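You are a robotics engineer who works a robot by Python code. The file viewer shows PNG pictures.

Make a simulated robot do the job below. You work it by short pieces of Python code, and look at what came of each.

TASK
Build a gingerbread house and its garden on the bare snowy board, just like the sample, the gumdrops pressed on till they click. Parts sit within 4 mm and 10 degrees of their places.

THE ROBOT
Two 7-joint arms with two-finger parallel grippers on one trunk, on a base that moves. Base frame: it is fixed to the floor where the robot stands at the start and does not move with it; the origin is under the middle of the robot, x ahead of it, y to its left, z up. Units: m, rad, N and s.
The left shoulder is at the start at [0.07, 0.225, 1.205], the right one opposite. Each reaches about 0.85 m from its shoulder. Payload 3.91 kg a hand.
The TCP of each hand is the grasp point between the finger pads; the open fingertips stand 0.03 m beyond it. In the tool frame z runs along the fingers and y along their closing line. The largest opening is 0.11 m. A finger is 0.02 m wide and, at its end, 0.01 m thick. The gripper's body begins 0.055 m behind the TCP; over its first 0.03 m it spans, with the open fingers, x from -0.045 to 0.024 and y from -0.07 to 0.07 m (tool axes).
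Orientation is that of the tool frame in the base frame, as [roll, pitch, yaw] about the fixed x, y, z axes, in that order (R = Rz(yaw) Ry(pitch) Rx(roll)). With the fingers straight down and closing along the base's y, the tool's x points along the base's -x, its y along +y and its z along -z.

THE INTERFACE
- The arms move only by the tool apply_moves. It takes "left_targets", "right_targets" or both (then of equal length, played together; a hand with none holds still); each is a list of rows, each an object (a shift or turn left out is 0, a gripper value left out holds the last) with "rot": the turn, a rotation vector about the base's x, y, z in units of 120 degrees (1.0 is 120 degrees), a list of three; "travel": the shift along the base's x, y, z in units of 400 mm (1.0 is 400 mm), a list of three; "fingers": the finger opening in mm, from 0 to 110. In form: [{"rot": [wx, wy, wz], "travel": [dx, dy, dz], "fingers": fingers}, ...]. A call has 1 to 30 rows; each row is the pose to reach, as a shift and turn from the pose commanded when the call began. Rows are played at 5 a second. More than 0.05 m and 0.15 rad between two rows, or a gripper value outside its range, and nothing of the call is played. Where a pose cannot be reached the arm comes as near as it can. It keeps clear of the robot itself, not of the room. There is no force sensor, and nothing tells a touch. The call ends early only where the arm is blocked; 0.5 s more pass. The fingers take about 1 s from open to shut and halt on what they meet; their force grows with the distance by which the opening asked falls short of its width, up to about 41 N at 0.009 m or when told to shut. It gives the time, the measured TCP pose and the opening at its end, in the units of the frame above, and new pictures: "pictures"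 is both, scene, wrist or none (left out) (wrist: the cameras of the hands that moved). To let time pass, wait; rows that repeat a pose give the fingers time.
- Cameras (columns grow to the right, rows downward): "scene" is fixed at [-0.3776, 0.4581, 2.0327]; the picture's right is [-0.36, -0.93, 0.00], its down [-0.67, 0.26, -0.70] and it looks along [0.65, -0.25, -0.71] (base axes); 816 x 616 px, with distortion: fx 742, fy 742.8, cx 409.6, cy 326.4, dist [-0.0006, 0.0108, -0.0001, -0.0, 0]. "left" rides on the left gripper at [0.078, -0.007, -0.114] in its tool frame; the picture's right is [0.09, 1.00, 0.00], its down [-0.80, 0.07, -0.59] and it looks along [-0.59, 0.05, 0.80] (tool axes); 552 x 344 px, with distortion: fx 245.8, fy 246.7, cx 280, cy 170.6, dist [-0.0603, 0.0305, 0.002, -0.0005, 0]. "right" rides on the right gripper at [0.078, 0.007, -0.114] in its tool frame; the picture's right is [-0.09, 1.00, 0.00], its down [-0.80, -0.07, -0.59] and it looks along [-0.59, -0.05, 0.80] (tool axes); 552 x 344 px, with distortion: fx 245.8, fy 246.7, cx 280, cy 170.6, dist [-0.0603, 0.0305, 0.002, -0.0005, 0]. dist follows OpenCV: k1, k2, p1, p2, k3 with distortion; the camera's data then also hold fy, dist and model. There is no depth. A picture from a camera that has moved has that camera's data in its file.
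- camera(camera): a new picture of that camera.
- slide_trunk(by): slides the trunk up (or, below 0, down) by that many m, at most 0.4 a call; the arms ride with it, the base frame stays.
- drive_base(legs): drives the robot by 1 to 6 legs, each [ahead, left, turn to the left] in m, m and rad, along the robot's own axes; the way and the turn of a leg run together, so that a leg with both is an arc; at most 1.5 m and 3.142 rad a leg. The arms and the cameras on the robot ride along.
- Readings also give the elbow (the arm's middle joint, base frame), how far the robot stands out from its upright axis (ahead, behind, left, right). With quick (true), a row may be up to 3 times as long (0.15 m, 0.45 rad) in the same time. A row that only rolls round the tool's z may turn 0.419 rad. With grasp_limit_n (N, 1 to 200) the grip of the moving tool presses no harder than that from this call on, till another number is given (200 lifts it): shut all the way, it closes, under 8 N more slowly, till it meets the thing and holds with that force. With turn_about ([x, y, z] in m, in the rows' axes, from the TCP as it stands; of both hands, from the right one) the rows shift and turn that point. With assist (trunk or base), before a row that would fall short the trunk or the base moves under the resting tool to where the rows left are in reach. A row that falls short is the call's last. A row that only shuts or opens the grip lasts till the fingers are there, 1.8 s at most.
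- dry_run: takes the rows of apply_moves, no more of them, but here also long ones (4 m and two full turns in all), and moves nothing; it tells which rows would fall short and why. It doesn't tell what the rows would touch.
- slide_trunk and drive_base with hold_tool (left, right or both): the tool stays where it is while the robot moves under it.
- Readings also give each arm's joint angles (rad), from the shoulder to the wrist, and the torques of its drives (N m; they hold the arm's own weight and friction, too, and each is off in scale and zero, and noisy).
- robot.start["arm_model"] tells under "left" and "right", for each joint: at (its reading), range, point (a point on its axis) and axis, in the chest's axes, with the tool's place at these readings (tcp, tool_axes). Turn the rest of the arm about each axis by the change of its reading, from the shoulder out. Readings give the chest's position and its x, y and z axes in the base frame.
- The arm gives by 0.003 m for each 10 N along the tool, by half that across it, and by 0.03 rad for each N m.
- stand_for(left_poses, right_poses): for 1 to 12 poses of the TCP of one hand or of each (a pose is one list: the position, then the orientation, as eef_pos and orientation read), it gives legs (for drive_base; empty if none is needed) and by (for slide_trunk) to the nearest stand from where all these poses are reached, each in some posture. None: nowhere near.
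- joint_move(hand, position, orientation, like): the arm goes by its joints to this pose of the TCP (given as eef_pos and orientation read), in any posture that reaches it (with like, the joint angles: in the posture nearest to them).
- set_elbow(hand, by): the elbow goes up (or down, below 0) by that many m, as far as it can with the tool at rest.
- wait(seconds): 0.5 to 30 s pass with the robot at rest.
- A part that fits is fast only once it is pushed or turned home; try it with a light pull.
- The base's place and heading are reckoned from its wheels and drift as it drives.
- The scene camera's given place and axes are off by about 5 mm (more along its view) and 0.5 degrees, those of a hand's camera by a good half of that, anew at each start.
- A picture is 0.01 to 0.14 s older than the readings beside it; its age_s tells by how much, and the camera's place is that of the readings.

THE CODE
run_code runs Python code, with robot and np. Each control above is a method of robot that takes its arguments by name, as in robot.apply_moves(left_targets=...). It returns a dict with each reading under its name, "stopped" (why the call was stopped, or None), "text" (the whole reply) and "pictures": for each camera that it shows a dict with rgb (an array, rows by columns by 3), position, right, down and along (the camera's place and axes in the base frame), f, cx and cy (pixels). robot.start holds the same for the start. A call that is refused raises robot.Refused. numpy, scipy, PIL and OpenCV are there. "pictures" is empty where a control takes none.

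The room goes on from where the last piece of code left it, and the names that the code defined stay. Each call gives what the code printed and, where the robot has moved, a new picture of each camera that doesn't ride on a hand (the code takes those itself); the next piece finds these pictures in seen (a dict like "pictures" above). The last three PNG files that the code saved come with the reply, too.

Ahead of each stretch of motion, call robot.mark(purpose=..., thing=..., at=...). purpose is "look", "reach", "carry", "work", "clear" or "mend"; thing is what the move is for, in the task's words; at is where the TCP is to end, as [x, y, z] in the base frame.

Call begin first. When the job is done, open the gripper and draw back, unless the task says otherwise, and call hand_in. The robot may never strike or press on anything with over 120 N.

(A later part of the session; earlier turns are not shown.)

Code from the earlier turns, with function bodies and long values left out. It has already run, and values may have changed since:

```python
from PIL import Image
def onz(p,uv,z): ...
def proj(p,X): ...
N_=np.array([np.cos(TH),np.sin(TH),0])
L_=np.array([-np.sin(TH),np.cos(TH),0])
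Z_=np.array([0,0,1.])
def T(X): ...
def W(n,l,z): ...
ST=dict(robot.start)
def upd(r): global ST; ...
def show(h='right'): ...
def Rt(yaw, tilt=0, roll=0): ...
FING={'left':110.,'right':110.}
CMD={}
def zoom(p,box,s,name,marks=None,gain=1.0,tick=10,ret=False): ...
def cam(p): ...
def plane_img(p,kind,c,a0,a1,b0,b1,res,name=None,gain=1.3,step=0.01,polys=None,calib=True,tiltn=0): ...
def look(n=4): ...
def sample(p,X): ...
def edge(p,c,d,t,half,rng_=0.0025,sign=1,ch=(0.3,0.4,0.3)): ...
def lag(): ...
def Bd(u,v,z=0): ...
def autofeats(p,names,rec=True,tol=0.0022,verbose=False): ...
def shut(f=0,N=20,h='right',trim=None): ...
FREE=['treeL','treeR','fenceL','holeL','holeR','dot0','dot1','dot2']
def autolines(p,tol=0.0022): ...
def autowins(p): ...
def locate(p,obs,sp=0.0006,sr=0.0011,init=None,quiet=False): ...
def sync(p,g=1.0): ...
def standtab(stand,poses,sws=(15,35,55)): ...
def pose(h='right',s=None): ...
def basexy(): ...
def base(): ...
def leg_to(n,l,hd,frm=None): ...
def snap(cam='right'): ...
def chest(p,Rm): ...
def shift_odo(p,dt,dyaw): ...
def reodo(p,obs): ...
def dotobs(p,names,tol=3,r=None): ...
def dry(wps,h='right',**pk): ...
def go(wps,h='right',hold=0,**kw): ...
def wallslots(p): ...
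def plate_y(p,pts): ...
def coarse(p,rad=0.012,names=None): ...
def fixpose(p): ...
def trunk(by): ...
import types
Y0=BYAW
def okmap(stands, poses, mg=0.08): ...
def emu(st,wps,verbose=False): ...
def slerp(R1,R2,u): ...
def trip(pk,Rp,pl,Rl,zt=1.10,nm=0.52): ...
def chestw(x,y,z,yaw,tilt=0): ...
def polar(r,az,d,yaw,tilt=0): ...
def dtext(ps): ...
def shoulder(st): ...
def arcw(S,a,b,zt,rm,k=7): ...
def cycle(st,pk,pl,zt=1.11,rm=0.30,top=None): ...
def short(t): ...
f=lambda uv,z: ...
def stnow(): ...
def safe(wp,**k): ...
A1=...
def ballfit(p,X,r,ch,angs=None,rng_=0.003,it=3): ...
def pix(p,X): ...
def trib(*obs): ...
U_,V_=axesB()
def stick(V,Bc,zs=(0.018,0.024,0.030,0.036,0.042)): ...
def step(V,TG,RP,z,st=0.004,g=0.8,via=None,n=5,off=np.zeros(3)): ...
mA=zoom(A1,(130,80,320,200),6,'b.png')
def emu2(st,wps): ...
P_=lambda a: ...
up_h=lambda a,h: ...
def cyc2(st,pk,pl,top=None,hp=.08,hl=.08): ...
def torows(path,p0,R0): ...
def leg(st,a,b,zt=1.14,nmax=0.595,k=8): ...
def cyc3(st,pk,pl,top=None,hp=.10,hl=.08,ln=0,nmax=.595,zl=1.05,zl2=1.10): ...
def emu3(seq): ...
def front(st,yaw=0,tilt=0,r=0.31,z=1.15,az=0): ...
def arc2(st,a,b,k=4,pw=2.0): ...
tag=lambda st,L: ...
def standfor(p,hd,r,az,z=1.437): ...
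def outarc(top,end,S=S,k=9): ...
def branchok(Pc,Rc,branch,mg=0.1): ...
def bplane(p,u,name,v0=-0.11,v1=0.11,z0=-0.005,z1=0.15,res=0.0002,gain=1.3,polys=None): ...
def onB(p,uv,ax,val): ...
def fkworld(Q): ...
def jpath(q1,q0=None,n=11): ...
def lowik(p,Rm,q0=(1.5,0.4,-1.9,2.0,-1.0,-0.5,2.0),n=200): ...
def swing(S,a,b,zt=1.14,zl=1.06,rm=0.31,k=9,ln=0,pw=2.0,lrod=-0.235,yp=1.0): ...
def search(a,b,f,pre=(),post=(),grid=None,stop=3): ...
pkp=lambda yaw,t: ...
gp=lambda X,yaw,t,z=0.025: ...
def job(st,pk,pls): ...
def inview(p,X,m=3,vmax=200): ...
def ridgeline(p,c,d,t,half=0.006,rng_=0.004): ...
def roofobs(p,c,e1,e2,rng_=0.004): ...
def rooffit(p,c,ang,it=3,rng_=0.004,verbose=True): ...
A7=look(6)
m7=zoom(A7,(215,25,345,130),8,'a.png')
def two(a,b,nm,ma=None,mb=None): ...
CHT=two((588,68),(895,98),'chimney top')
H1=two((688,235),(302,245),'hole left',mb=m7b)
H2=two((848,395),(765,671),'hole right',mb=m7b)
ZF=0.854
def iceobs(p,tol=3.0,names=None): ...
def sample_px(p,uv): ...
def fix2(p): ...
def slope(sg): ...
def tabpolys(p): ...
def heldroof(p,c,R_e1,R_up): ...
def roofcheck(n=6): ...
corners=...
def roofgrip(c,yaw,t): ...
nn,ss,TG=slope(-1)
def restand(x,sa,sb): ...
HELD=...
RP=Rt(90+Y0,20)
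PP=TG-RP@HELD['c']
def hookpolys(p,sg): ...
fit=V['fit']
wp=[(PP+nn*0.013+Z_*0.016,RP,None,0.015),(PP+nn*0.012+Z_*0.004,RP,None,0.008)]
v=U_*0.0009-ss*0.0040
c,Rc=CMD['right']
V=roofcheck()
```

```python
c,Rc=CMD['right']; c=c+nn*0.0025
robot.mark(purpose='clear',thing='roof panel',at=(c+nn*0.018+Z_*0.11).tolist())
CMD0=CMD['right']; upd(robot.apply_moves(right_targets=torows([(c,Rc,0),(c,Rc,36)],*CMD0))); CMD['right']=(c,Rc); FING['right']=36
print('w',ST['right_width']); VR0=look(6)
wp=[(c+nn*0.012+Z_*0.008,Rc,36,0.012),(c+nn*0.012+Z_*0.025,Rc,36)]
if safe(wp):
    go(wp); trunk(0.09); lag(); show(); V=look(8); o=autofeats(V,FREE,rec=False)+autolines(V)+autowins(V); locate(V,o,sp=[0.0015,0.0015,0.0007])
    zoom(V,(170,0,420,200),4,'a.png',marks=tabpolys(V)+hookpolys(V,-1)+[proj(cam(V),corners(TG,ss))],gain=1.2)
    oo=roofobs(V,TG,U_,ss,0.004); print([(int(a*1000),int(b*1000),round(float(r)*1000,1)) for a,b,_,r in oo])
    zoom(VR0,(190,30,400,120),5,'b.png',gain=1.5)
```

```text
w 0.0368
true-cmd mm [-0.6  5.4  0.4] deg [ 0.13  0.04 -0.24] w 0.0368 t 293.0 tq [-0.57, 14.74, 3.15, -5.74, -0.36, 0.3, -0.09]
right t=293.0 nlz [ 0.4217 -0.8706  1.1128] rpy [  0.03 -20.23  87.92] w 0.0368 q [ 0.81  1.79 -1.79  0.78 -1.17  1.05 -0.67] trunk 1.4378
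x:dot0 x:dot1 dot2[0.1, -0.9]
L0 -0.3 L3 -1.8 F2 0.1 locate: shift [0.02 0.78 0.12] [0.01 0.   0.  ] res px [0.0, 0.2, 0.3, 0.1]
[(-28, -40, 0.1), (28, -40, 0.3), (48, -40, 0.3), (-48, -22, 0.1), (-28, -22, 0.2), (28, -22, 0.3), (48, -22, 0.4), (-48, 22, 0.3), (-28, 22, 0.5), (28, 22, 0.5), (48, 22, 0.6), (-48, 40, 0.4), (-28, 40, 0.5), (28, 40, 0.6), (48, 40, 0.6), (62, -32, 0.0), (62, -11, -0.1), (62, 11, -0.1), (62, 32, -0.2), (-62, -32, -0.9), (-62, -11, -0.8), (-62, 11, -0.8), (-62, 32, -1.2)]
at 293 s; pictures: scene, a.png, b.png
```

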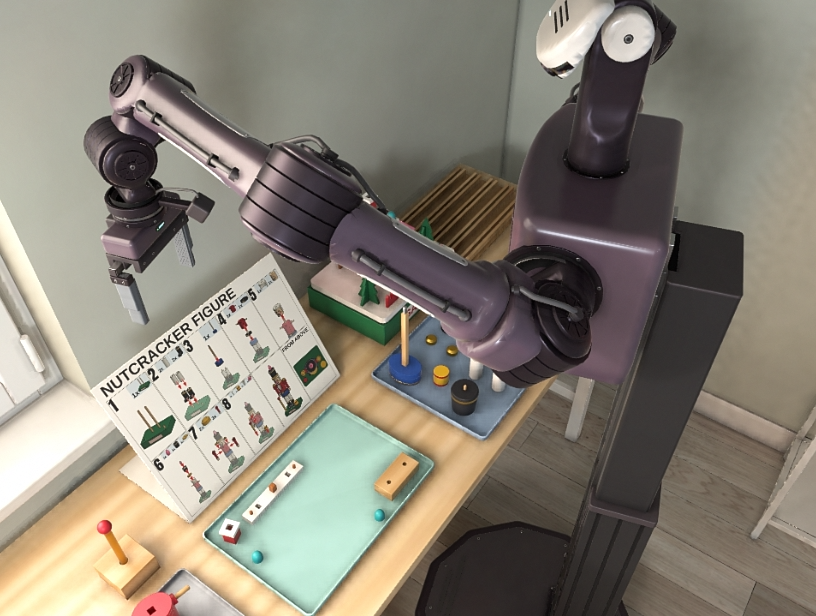

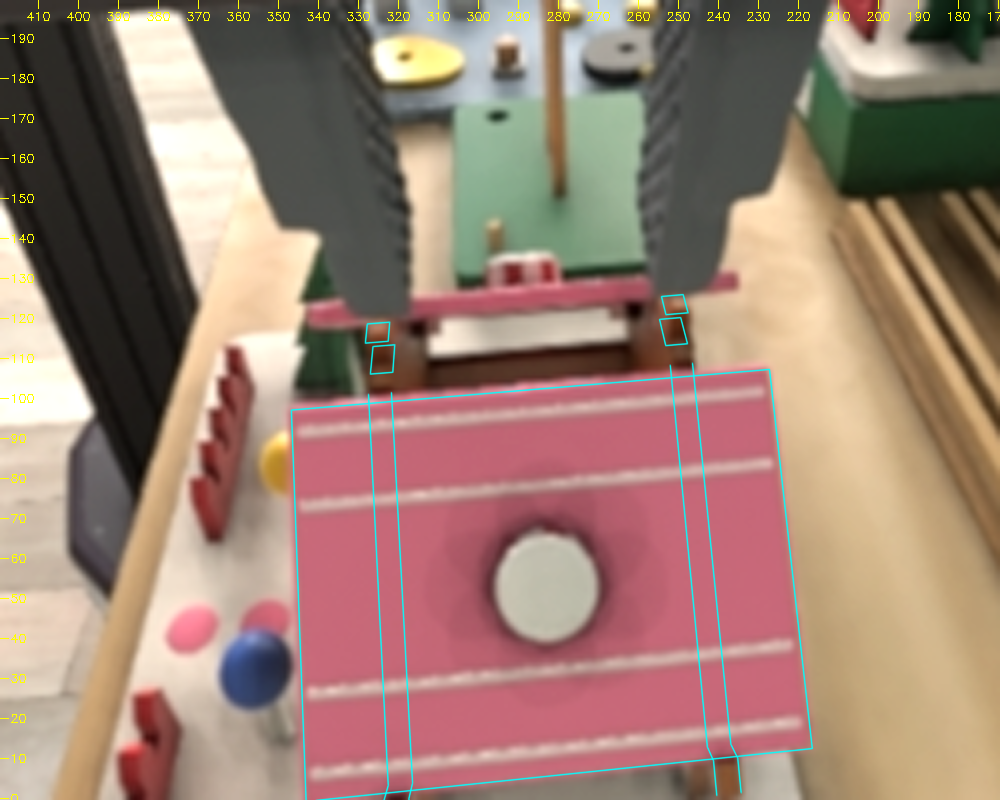

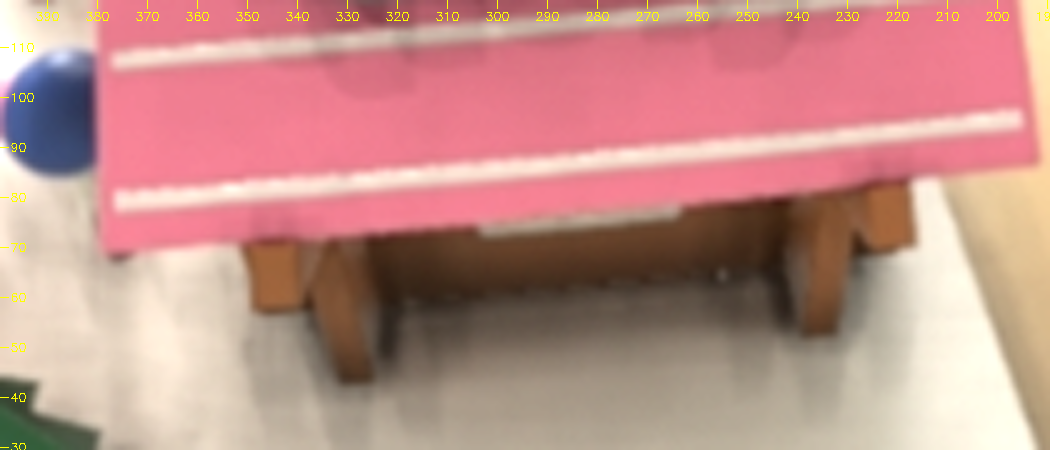

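```python
VR=V
nl,sl,TL=slope(1)
top_end=lambda TG,ss,nn,dn:np.array([TG+a*0.062*U_+0.046*ss+(dn-b*0.006)*nn for a,b in ((1,0),(1,1),(-1,1),(-1,0),(1,0))])
zoom(V,(230,90,350,145),10,'a.png',gain=1.5)
zoom(V,(230,90,350,145),10,'b.png',gain=1.5,marks=tabpolys(V)+[proj(cam(V),top_end(TL,sl,nl,0.001))])
```

```text
at 293 s; pictures: a.png, b.png
```

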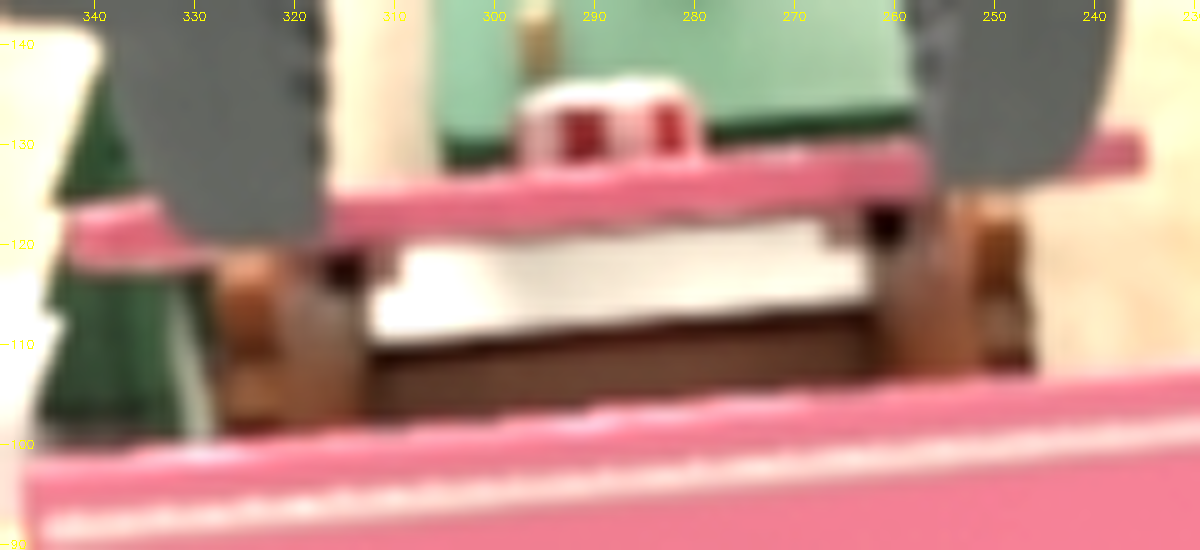

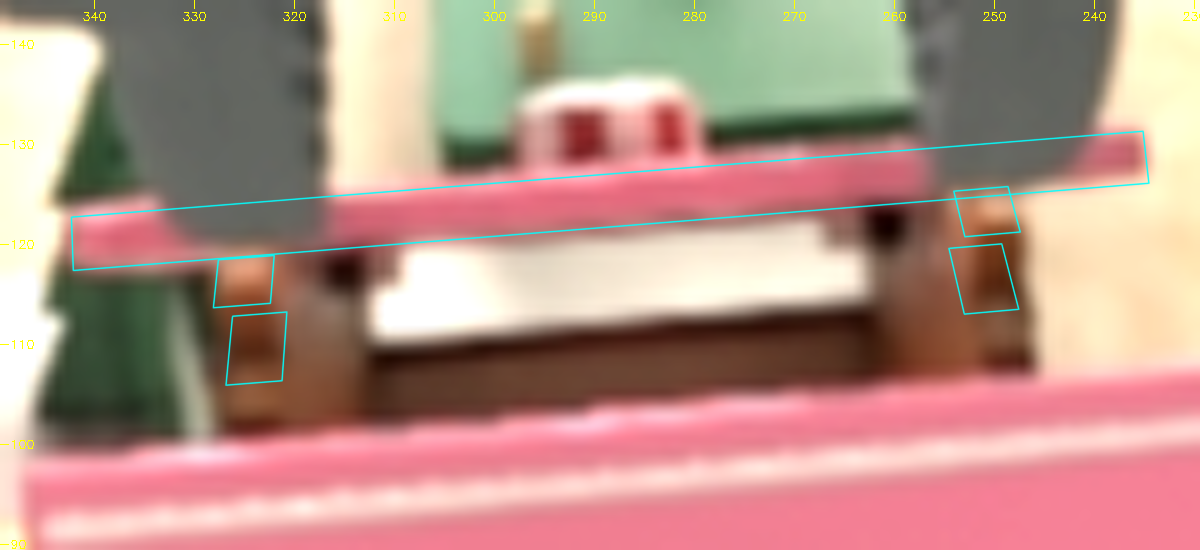

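```python
G1=onz(cam(A1),mA(167,655),ZF); G2=onz(cam(A7),m7(576,362),ZF); print(T(G1),T(G2))
RC=(H1+H2)/2; RC[2]=0.8652; print(T(RC),np.degrees(np.arctan2(*T(H1-H2)[[1,0]])))
plane_img(A7,'z',0.8872,0.275,0.205,0.545,0.61,0.0001,'a.png',gain=1.0,step=0.01)
st=stnow(); S=shoulder(st); a=(CMD['right'][0],90+Y0,20)
g1=(G1+Z_*0.033,90,0); pR=(RC-L_*0.058+Z_*0.033,90,0); g2=(G2+Z_*0.033,90,0); pL=(RC+L_*0.058+Z_*0.033,90,0)
ch=(CHT+Z_*0.02,120,0); cP=(RC+Z_*0.053,90,0); rg_=(RC-L_*0.028+Z_*0.022,90,0); hs=(Bd(-0.028,0,0.16),Y0,0)
for s3 in [(.15,-.03,20,1.437),(.13,-.01,22,1.437),(.12,-.03,25,1.437),(.10,.05,22,1.437)]:
    b=restand(up_h(g1,0.16),s3,st); print(np.round(T(b[0]),3))
    seq=tag(st,swing(S,a,b,zl=1.10,zt=1.125,ln=15,k=6))+tag(s3,[P_(up_h(g1,.1)),P_(g1),P_(up_h(pR,.03)),P_(pR),P_(up_h(g2,.04)),P_(g2),P_(pL),P_(ch),P_(up_h(cP,.02)),P_(rg_),P_(up_h(rg_,.13))]
        +swing(shoulder(s3),up_h(rg_,.13),up_h(hs,.08),zl=1.11,zt=1.13,ln=0,k=8,rm=.595-T(shoulder(s3))[0])+[P_(up_h(hs,.08)),P_(hs)])
    print(s3,np.round(T(shoulder(s3)),3),len(seq),short(emu3(seq)))
```

```text
[0.3857 0.0626 0.854 ] [0.5134 0.2412 0.854 ]
[0.5743 0.131  0.8652] 89.3496825387738
[ 0.4   -0.113  1.048]
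(0.15, -0.03, 20, 1.437) [ 0.294 -0.217  1.437] 27 11,12,13,14,27 the arm would me 0.017 m 
[ 0.419 -0.144  1.048]
(0.13, -0.01, 22, 1.437) [ 0.28  -0.192  1.437] 27 12,27 the arm would me 0.005 m 
[ 0.435 -0.14   1.048]
(0.12, -0.03, 25, 1.437) [ 0.279 -0.204  1.437] 27 12,27 the arm would me 0.01 m a
[ 0.442 -0.207  1.048]
(0.1, 0.05, 22, 1.437) [ 0.25  -0.132  1.437] 27 26,27 joint 3 at its e 0.055 m
at 293 s; pictures: scene, a.png
```

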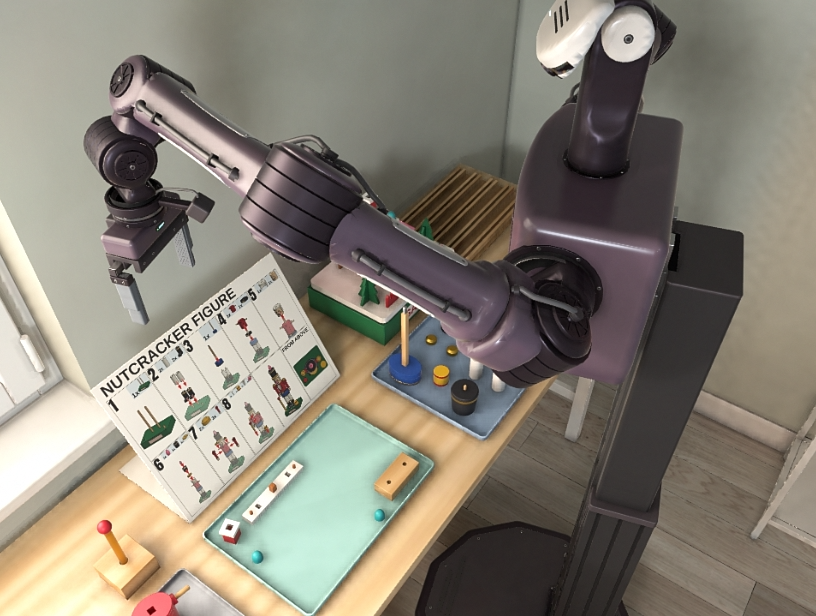

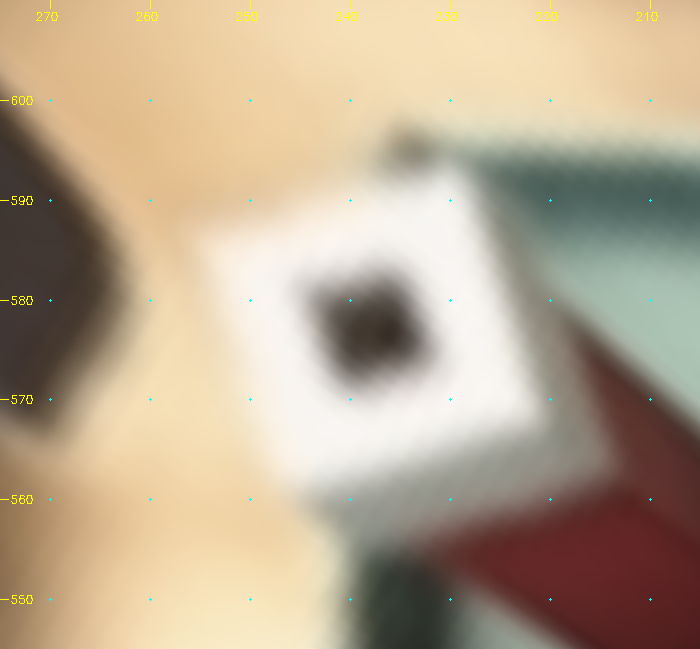

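```python
s3=(.115,.04,21,1.437)
b=restand((G2+Z_*0.16-L_*0.02,90,0),s3,st); print(np.round(T(b[0]),3),b[1])
a=(CMD['right'][0],90+Y0,20)
grid=[dict(zl=zl,ln=ln,rm=0.305,zt=1.125) for ln in (15,22,8) for zl in (1.11,1.08)]
good=search(a,b,32,grid=grid,stop=1)
wp=good[0][1]
for w in wp: print(np.round(T(w[0]),3),np.round(T(w[1][:,2]),2))
```

```text
[ 0.572 -0.045  1.015] 84.23477344464311
{'zl': 1.11, 'ln': 15, 'rm': 0.305, 'zt': 1.125} 22 OK
[ 0.496 -0.78   1.111] [ 0.04  0.17 -0.98]
[ 0.542 -0.686  1.11 ] [ 0.1   0.04 -0.99]
[ 0.569 -0.599  1.11 ] [ 0.16 -0.03 -0.99]
[ 0.582 -0.521  1.11 ] [ 0.21 -0.06 -0.98]
[ 0.588 -0.45   1.11 ] [ 0.25 -0.04 -0.97]
[ 0.59  -0.384  1.115] [ 0.26  0.   -0.97]
[ 0.591 -0.316  1.124] [ 0.24  0.05 -0.97]
[ 0.593 -0.241  1.125] [ 0.18  0.08 -0.98]
[ 0.589 -0.152  1.113] [ 0.09  0.07 -0.99]
[ 0.572 -0.045  1.015] [ 0.  0. -1.]
at 293 s; pictures: scene
```

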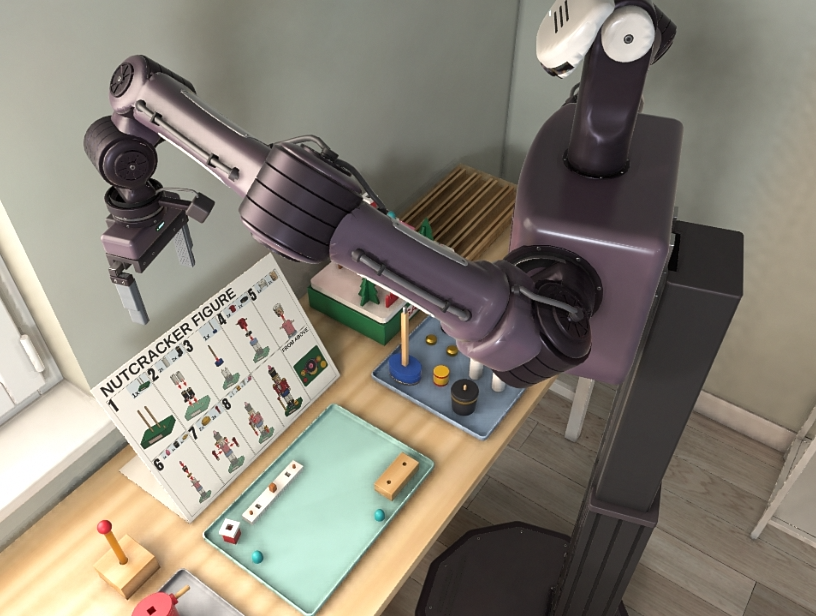

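```python
robot.mark(purpose='reach',thing='gumdrop',at=(G2+Z_*0.033).tolist())
go(wp); lag(); show()
upd(robot.drive_base(legs=[leg_to(*s3[:3])])); print(np.round(stnow(),3))
B1=look(8); CMD['right']=B1['tcp']; show(); mB1=zoom(B1,(150,0,400,160),5,'a.png')
```

```text
true-cmd mm [-1.1  5.3  0.6] deg [-0.02 -0.28  0.07] w 0.0328 t 298.6 tq [17.42, -0.2, 7.45, 0.22, 0.08, 0.03, -0.02]
right t=298.6 nlz [ 0.5699 -0.0407  1.0149] rpy [-0.21 -0.06 84.31] w 0.0328 q [ 1.43  0.08 -1.92  1.41 -1.19 -0.09  1.71] trunk 1.4354
[ 0.113  0.038 21.079  1.437]
right t=301.1 nlz [0.5106 0.2234 1.0162] rpy [-0.21  0.17 90.15] w 0.0328 q [ 1.43  0.08 -1.92  1.41 -1.2  -0.09  1.71] trunk 1.4372
at 301 s; pictures: scene, a.png
```

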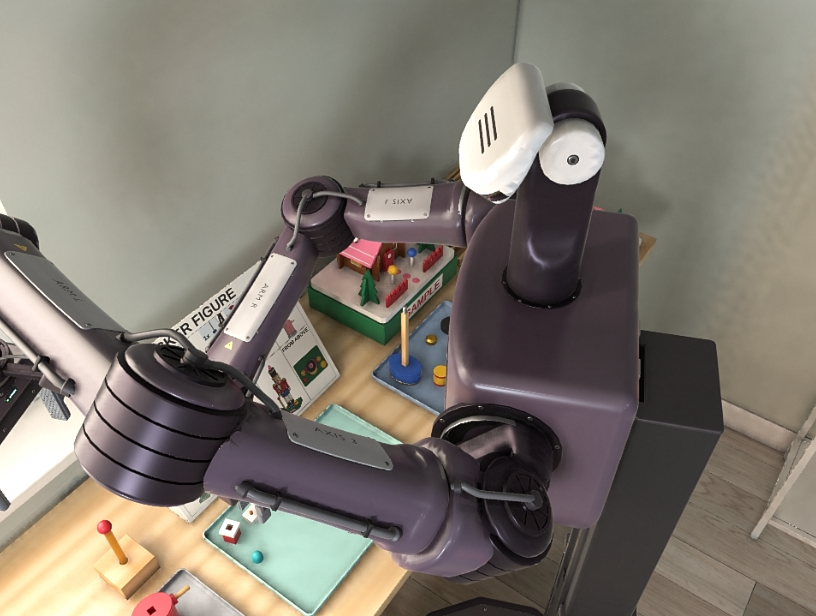

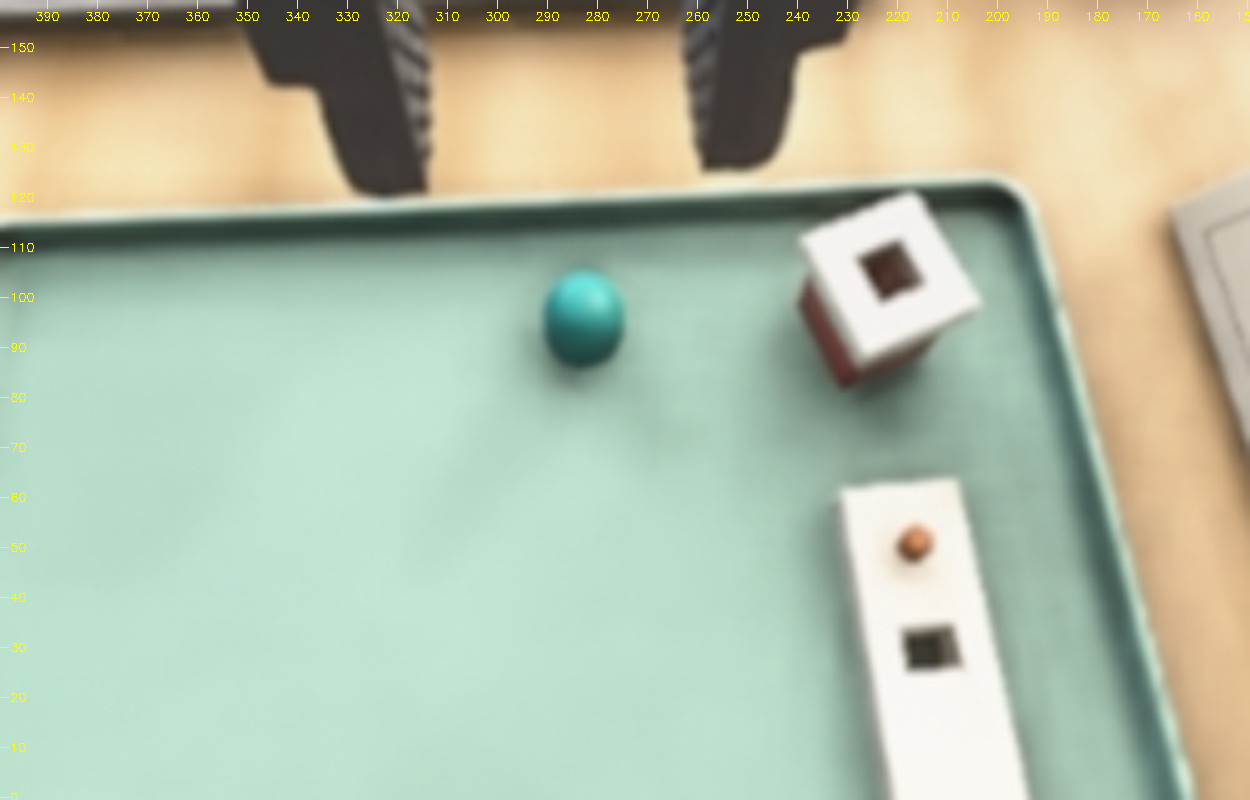

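```python
ZT=0.8652
plane_img(B1,'z',ZT,0.21,0.15,0.55,0.60,0.00006,'a.png',gain=1.0,step=0.005)
plane_img(B1,'z',ZF,0.265,0.225,0.495,0.53,0.00005,'b.png',gain=1.0,step=0.005)
plane_img(B1,'z',0.8872,0.265,0.21,0.55,0.605,0.00007,'c.png',gain=1.0,step=0.005);
```

```text
at 301 s; pictures: a.png, b.png, c.png
```

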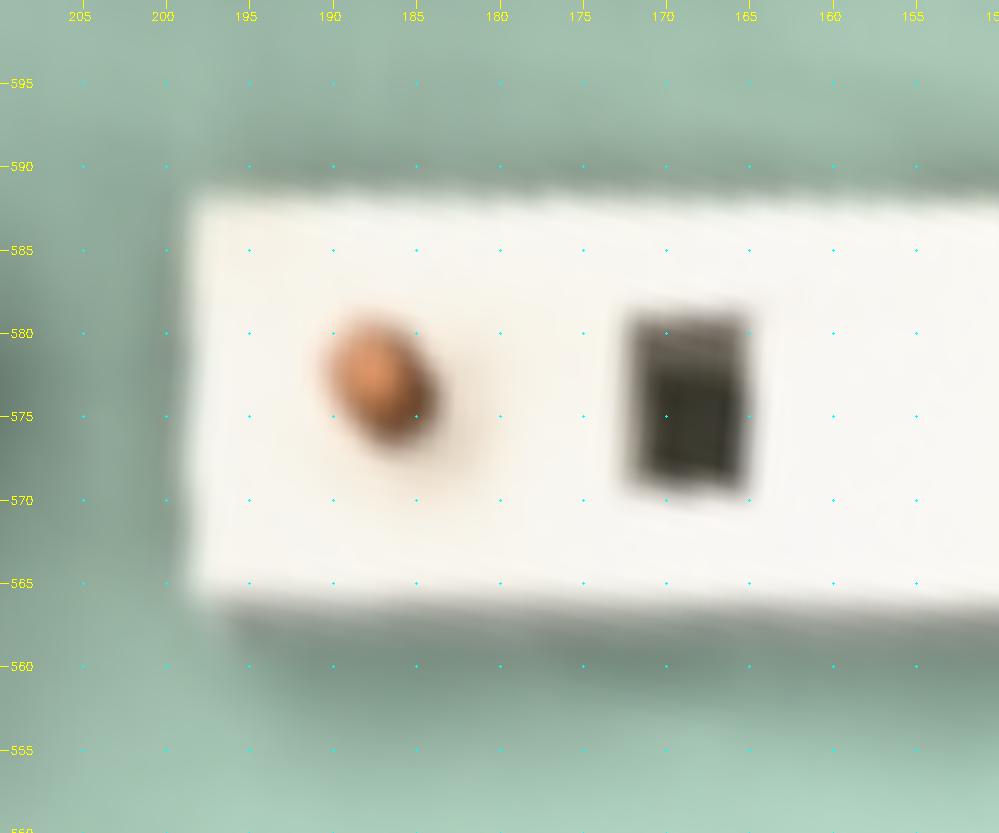

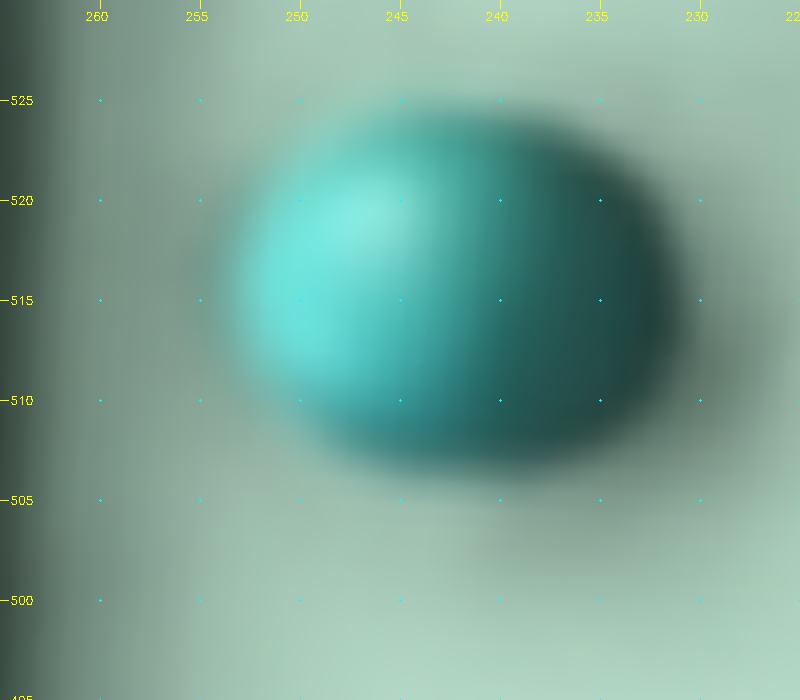

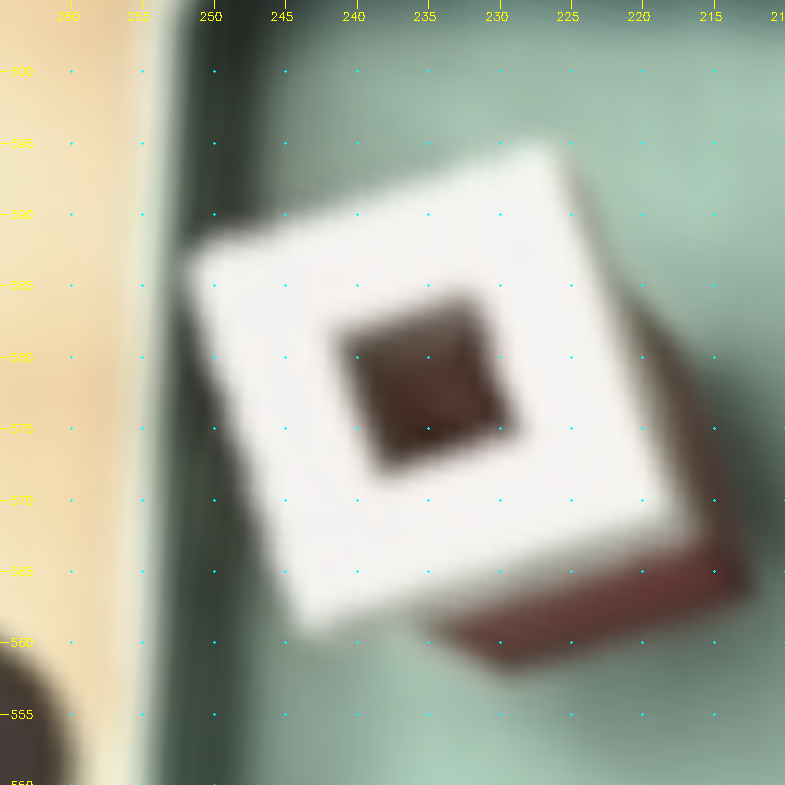

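```python
def gumfit(p,c,r=0.0087,ch=(1,0,0),rng_=0.0025,fixr=None):
    "foot circle of a gumdrop standing at c, from its half that faces the camera"
    d=cam(p)['position']-c; d[2]=0; d/=np.linalg.norm(d); e2=np.cross(Z_,d); c=np.array(c,float)
    th=np.radians(np.arange(-90,91,15))
    for k in range(3):
        o=np.array([edge(p,c+r*(np.cos(t)*d+np.sin(t)*e2),np.cos(t)*d+np.sin(t)*e2,-np.sin(t)*d+np.cos(t)*e2,r*0.12,rng_,1,ch) for t in th])
        A=np.c_[np.cos(th),np.sin(th),np.ones(len(th))]; x=np.linalg.lstsq(A,o,rcond=None)[0]
        c=c+x[0]*d+x[1]*e2; r+=x[2]
    print('gum',np.round(T(c),4),'r %.2f'%(r*1000),np.round((o-A@x)*1000,1).tolist()); return c,r
gc,gr=gumfit(B1,W(.515,.2398,ZF))
RG=Rt(90,0); G=gc+Z_*0.033
wp=[(G+Z_*0.035,RG,28),(G,RG,28,0.012)]
if safe(wp):
    robot.mark(purpose='reach',thing='gumdrop',at=G.tolist())
    go(wp); lag(); show(); B2=look(8); mB2=zoom(B2,(150,20,350,200),6,'a.png')
    gc2,gr2=gumfit(B2,gc); print('in tool',B2['tcp'][1].T@(gc2-B2['tcp'][0]))
```

```text
gum [0.5151 0.2397 0.854 ] r 8.94 [-0.0, -0.1, -0.0, 0.1, 0.2, 0.1, -0.0, -0.1, -0.0, 0.0, -0.1, -0.0, 0.2]
true-cmd mm [ 0.6 -2.3  0.6] deg [0.1  0.02 0.11] w 0.0277 t 302.7 tq [17.35, -2.56, 5.78, 0.27, 0.07, -0.1, 0.02]
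right t=302.7 nlz [0.516  0.2385 0.8872] rpy [-0.03 -0.11 90.1 ] w 0.0277 q [ 1.16 -0.11 -2.05  0.93 -0.99 -0.09  1.48] trunk 1.4371
gum [0.5153 0.237  0.854 ] r 8.80 [0.1, -0.2, -0.0, -0.2, 0.0, 0.5, 0.4, -0.3, -0.3, -0.1, -0.1, 0.0, 0.2]
in tool [0.0004 0.0004 0.0336]
at 303 s; pictures: scene, a.png
```

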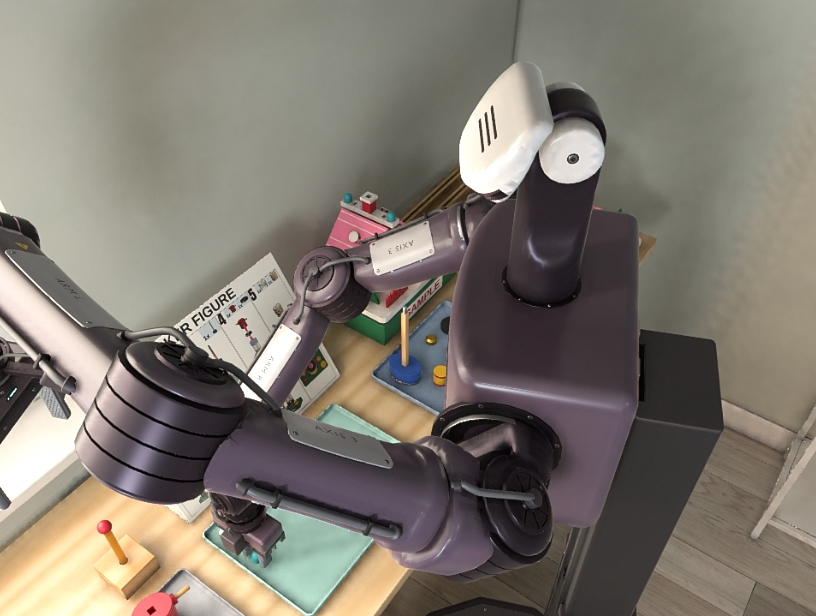

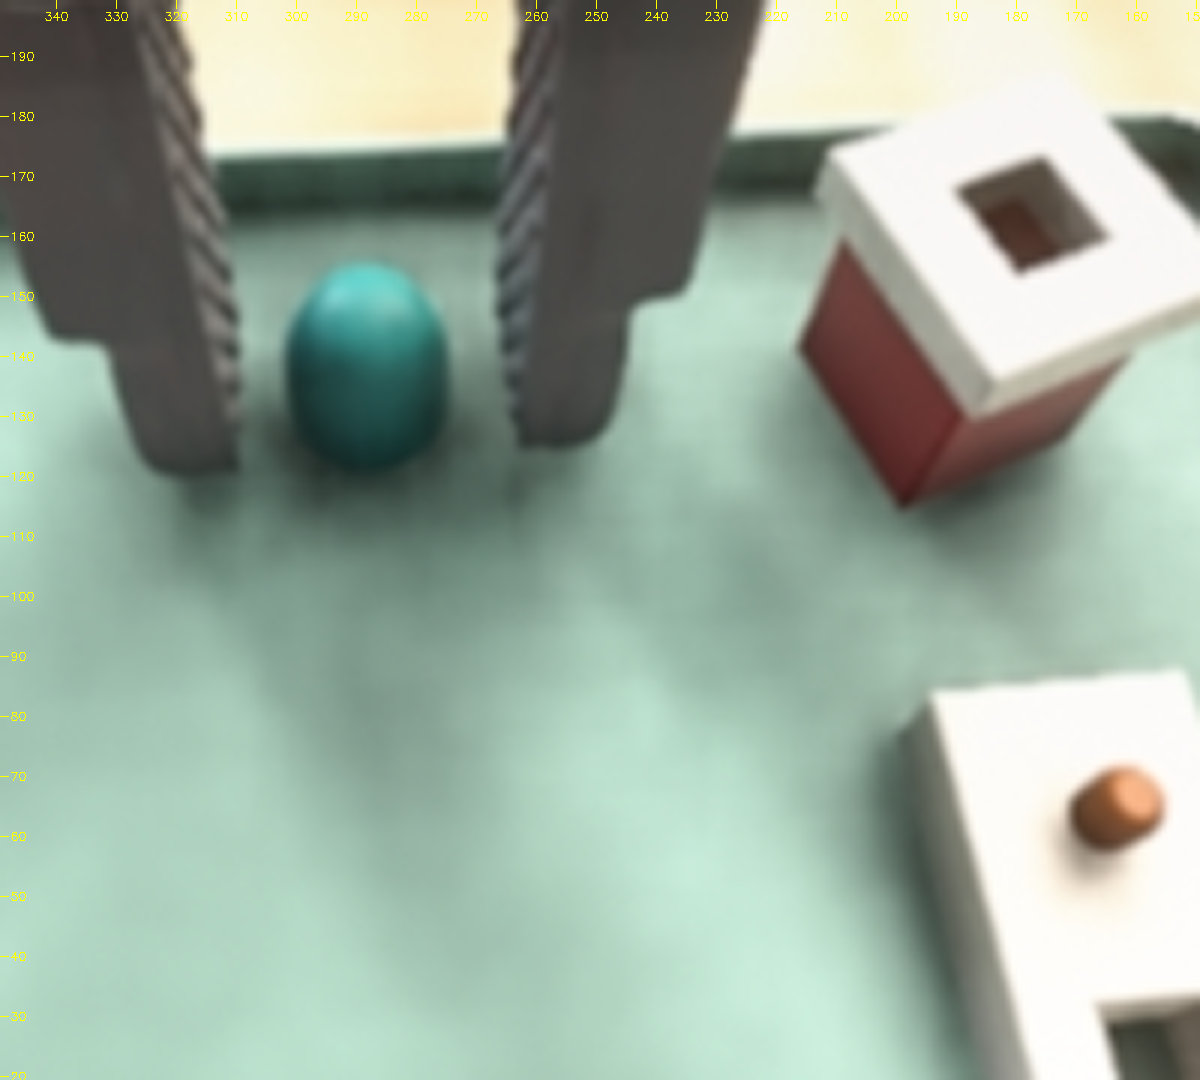

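```python
gc3,gr3=gumfit(B2,gc2,ch=(1,-0.5,-0.5)); gc4,gr4=gumfit(B1,gc,ch=(1,-0.5,-0.5))
circ=lambda c,r:[(T(c)[1]+r*np.cos(t),T(c)[0]+r*np.sin(t)) for t in np.linspace(0,6.283,40)]
plane_img(B2,'z',ZF,0.26,0.22,0.495,0.535,0.00005,'a.png',gain=1.8,step=0.005,polys=[circ(gc3,gr3)])
plane_img(B2,'z',ZT,0.205,0.155,0.555,0.595,0.00005,'b.png',gain=1.0,step=0.005)
plane_img(B2,'z',0.8872,0.26,0.205,0.55,0.605,0.00007,'c.png',gain=1.0,step=0.005);
```

```text
gum [0.5155 0.2359 0.854 ] r 6.86 [0.1, -0.0, 0.1, 0.1, -0.3, -0.1, -0.0, -0.0, 0.0, 0.4, 0.1, -0.1, -0.1]
gum [0.5152 0.2414 0.854 ] r 8.26 [-0.1, -0.2, -0.3, -0.0, 0.4, 0.5, 0.3, -0.1, -0.4, -0.5, -0.4, 0.2, 0.5]
at 303 s; pictures: a.png, b.png, c.png
```

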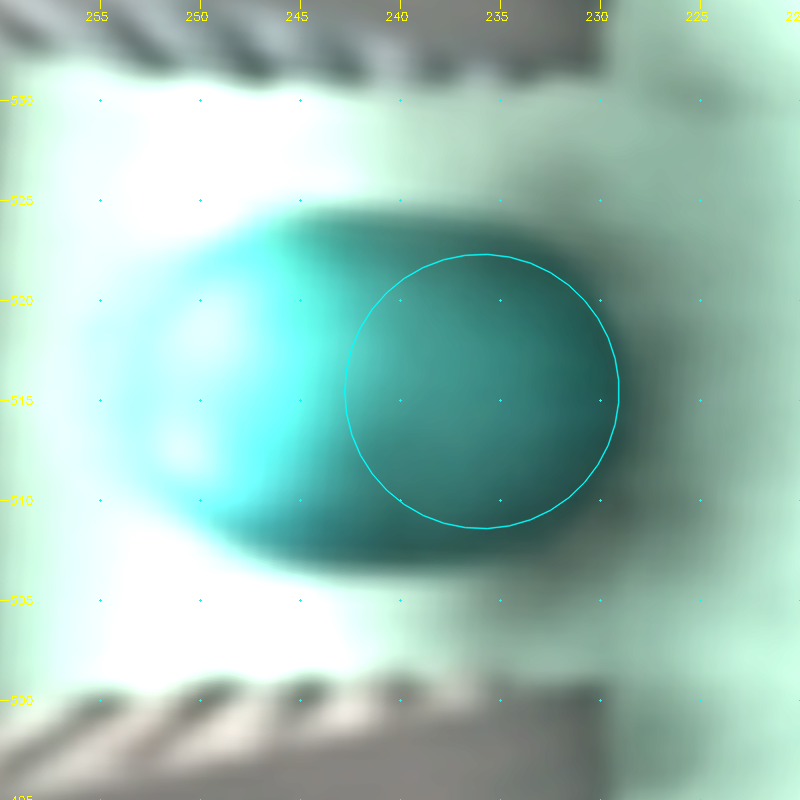

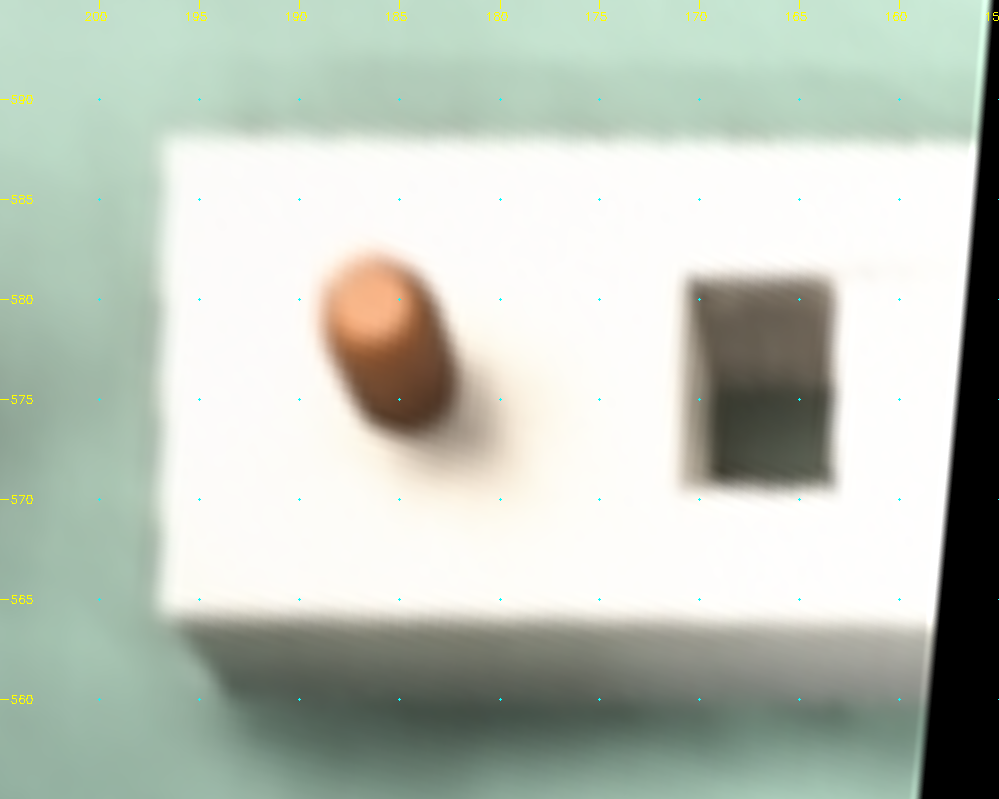

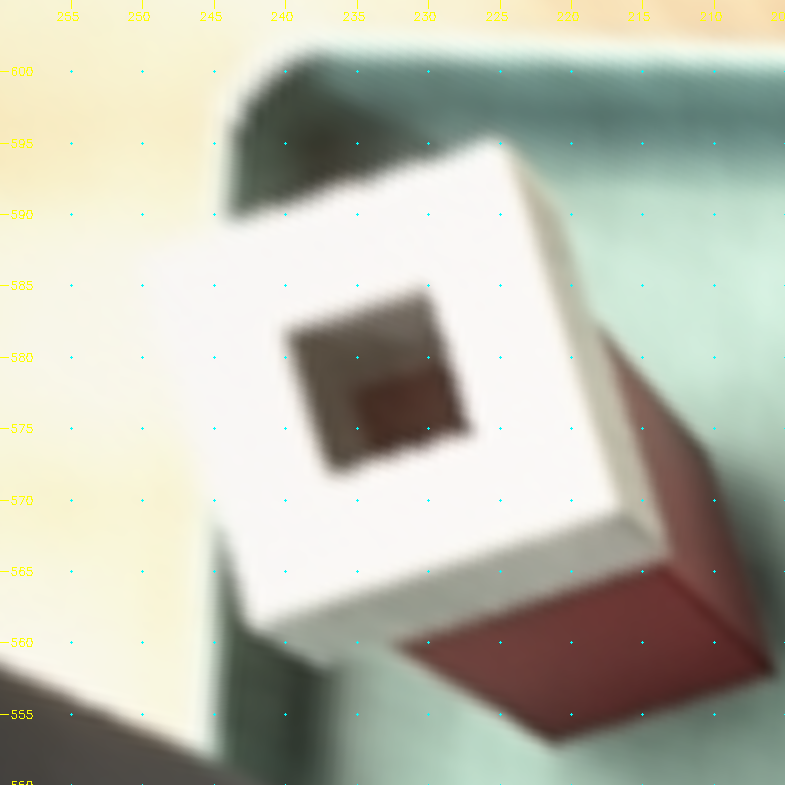

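```python
RD=N_*np.cos(np.radians(89.3))+L_*np.sin(np.radians(89.3)); RE=np.cross(RD,Z_)   # along the ridge (to the left), and across it (into the table)
RC=W(.5758,.1670,ZT)-0.040*RD
def ridgeobs(p,sg,verbose=True):
    "edges of the ridge's top that show in p: line observations for locate"
    o=[];q=cam(p);msg=[]; white=lambda m:m.min()>120 and m[2]>0.85*m[0] and m[2]>0.9*m[1] and m[0]>0.95*m[1]
    items=[]
    for a in (-0.066,-0.05,-0.03,0.03,0.05,0.066):
        for s in (1,-1): items.append(('s%d%s'%(a*1000,'+' if s>0 else '-'),RC+a*RD+s*0.012*RE,s*RE,RD,0.003))
    for s in (1,-1):
        items.append(('end%d'%s,RC+s*0.070*RD,s*RD,RE,0.005))
        for k in (1,-1):
            items.append(('h%d_e%d'%(s,k),RC+s*0.040*RD+k*0.0053*RE,-k*RE,RD,0.002)); items.append(('h%d_d%d'%(s,k),RC+s*0.040*RD+k*0.0036*RD,-k*RD,RE,0.003))
    for nm,c,d,t,half in items:
        if not inview(p,np.array([c+d*0.003,c-d*0.003]),3,200).all(): continue
        e=edge(p,c,d,t,half,0.0022,-1,(1,0,0))
        ins=sample(p,c+(e-0.0016)*d+np.linspace(-half,half,5)[:,None]*t); out=sample(p,c+(e+0.0014)*d+np.linspace(-half,half,5)[:,None]*t)
        mo=out.mean(0); teal=mo[1]>1.5*mo[0]
        if all(white(m) for m in ins) and mo[0]<0.88*ins.mean(0)[0] and not teal and out[:,0].std()<14 and abs(e)<0.002:
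            o.append((c,proj(q,c+e*d)[0],0.35,t)); msg.append('%s %.1f'%(nm,e*1000))
    if verbose: print(' | '.join(msg))
    return o
def atridge(sg,n=6):
    p=look(n); o=ridgeobs(p,sg)
    if len(o)>=3:
        locate(p,o,sp=[0.002,0.002,0.0005],quiet=True); o=ridgeobs(p,sg,False); locate(p,o,sp=[0.002,0.002,0.0005])
    else: p['fit']=p['tcp']; print('FEW FEATURES')
    return p
ridgeobs(B2,1)
t,Rm=B2['tcp']; cg=Rm.T@(W(.5154,.2373,ZF)-t); print(cg)
shut(0,35); B3=look(6)
HELD=dict(name='gumdrop',c=cg*[1,0,1],up=Rm.T@Z_)
i1=zoom(B2,(255,105,320,170),8,None,gain=1.5,ret=True); i2=zoom(B3,(255,105,320,170),8,None,gain=1.5,ret=True)
TG=RC+0.058*RD; RP=Rt(90,0); PP=TG-RP@HELD['c']; G=CMD['right'][0]; B2['fit']=B2['tcp']; sync(B2,0.7); G=CMD['right'][0]
wp=[(G+Z_*0.012,RP,None,0.012),(G+Z_*0.036-L_*0.015,RP,None,0.025),(PP+Z_*0.026-RE*0.012,RP,None,0.025),(PP+Z_*0.019,RP,None,0.012),(PP+Z_*0.012,RP,None,0.006)]
for w in wp: print(np.round(T(w[0]),3))
Image.fromarray(np.hstack([i1,i2])).save('a.png')
```

```text
s50+ 0.1 | s50- 0.0 | s66+ 0.1 | end1 -0.1 | h1_e1 0.0 | h1_d1 0.1 | h1_e-1 0.1
[0.0002 0.0003 0.0336]
shut: w 0.0171
[0.516 0.238 0.899]
[0.516 0.223 0.923]
[0.564 0.185 0.891]
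[0.576 0.185 0.884]
[0.576 0.185 0.877]
at 304 s; pictures: scene, a.png
```

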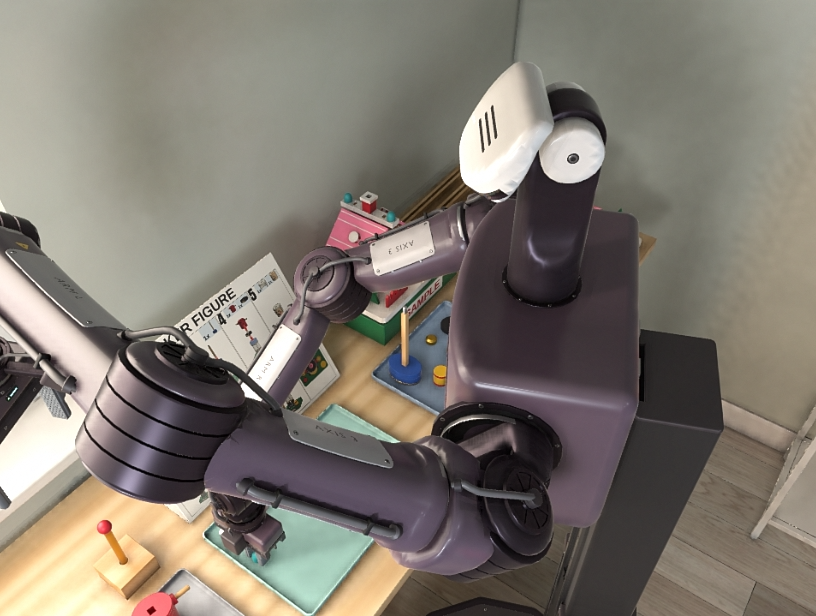

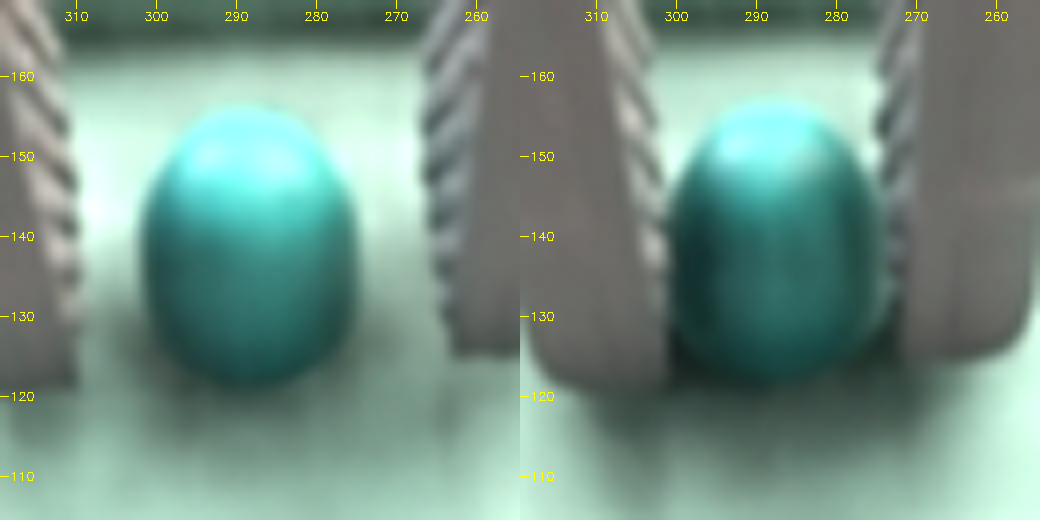

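```python
print(T(RC),T(TG),T(PP),HELD,RP,RD,RE,ZT,Z_)
print([np.round(T(w[0]),4) for w in wp])
```

```text
[0.5753 0.127  0.8652] [0.576  0.185  0.8652] [0.5761 0.185  0.8653] {'name': 'gumdrop', 'c': array([0.0002, 0.    , 0.0336]), 'up': array([-0.0018,  0.0004, -1.    ])} [-0.3955 -0.9184  0.    ] [-0.5446  0.8387  0.    ] [ 0.8387  0.5446 -0.    ] 0.8652 [0. 0. 1.]
[array([0.5156, 0.2381, 0.8994]), array([0.5156, 0.2231, 0.9234]), array([0.5641, 0.1852, 0.8913]), array([0.5761, 0.185 , 0.8843]), array([0.5761, 0.185 , 0.8773])]
at 304 s; pictures: none, as the robot has not moved
```

```python
RDIR=RD.copy(); RD=np.diag([-1.,1.,-1.])
print(np.abs(Rt(90,0)-RG).max())
used={}
for k,f in list(globals().items()):
    if isinstance(f,types.FunctionType) and f.__module__ in (None,'__main__',globals().get('__name__')) or (isinstance(f,types.FunctionType) and f.__code__.co_filename.startswith('code')):
        def names_(c): 
            s=set(c.co_names)
            for x in c.co_consts:
                if isinstance(x,types.CodeType): s|=names_(x)
            return s
        for nme in names_(f.__code__):
            if nme in globals() and not callable(globals()[nme]) and not isinstance(globals()[nme],types.ModuleType): used.setdefault(nme,[]).append(k)
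print({k:v[:4] for k,v in used.items()})
```

```text
0.0
{'L_': ['T', 'W', 'gridpic', 'onl'], 'N_': ['T', 'W', 'gridpic', 'onn'], 'Z_': ['W', 'swivel', 'plane_img', 'slotfit'], 'x': ['sym', 'ba', 'locate', 'rooffit'], 'S': ['sym'], 'MD': ['fk', 'ik', 'reach', 'ikall'], 'TH': ['Rdown', 'inchest', 'show', 'base'], 'RD': ['Rdown', 'show', 'ridgeobs'], 'rng': ['reach', 'ikall', 'canb', 'seeds'], 'ST': ['upd', 'pose', 'show', 'snap'], 'ODO': ['pose', 'snap', 'torows', 'chest'], 'PICS': ['snap', 'snapavg', 'triname', 'ba'], 'robot': ['snap', 'dry', 'go', 'grip'], 'FING': ['plan', 'go', 'grip', 'release'], 'CMD': ['cmd', 'go', 'goto', 'grip'], 'KK': ['pj', 'toolray'], 'DD': ['pj', 'toolray'], 'OBS': ['ob', 'triname', 'ba'], 'HE_R': ['cam', 'ba', 'toolray', 'locate'], 'HE_t': ['cam', 'ba', 'toolray', 'locate'], 'SIG': ['obm', 'ba', 'obX'], 'PTS': ['ba', 'autoobs', 'feats', 'autofeats'], 'GP': ['ba'], 'ZB': ['ba'], 'FOBS': ['ba'], 'BOARD': ['ba'], 'HE0_R': ['ba'], 'HE0_t': ['ba'], 'SCRm': ['ba'], 'HEg_t': ['camtcp'], 'HEg_R': ['camtcp'], 'BA_': ['slotfit', 'autofeats'], 'SL': ['feats', 'autofeats'], 'HELD': ['rel', 'held_from', 'Rheld', 'insert'], 'BC': ['Bd', 'toB'], 'BYAW': ['Bd', 'toB', 'axesB'], 'RB': ['cyc'], 'top': ['cyc'], 'RG': ['cyc'], 'LINES': ['autolines'], 'WINS': ['autowins'], 'FREE': ['fixpose', 'fix2', 'roofcheck'], 'S3': ['f'], 'V_': ['stick', 'bplane', 'slope'], 'wr': ['pkp'], 'RS': ['roofobs'], 'RH': ['roofobs'], 'A6': ['two'], 'A7': ['two'], 'ICE': ['iceobs'], 'U_': ['roofcheck', 'corners', 'top_end'], 'ss': ['roofcheck'], 'RP': ['roofcheck'], 'TG': ['roofcheck'], 'nn': ['roofcheck'], 'RE': ['ridgeobs'], 'RC': ['ridgeobs']}
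at 304 s; pictures: none, as the robot has not moved
```

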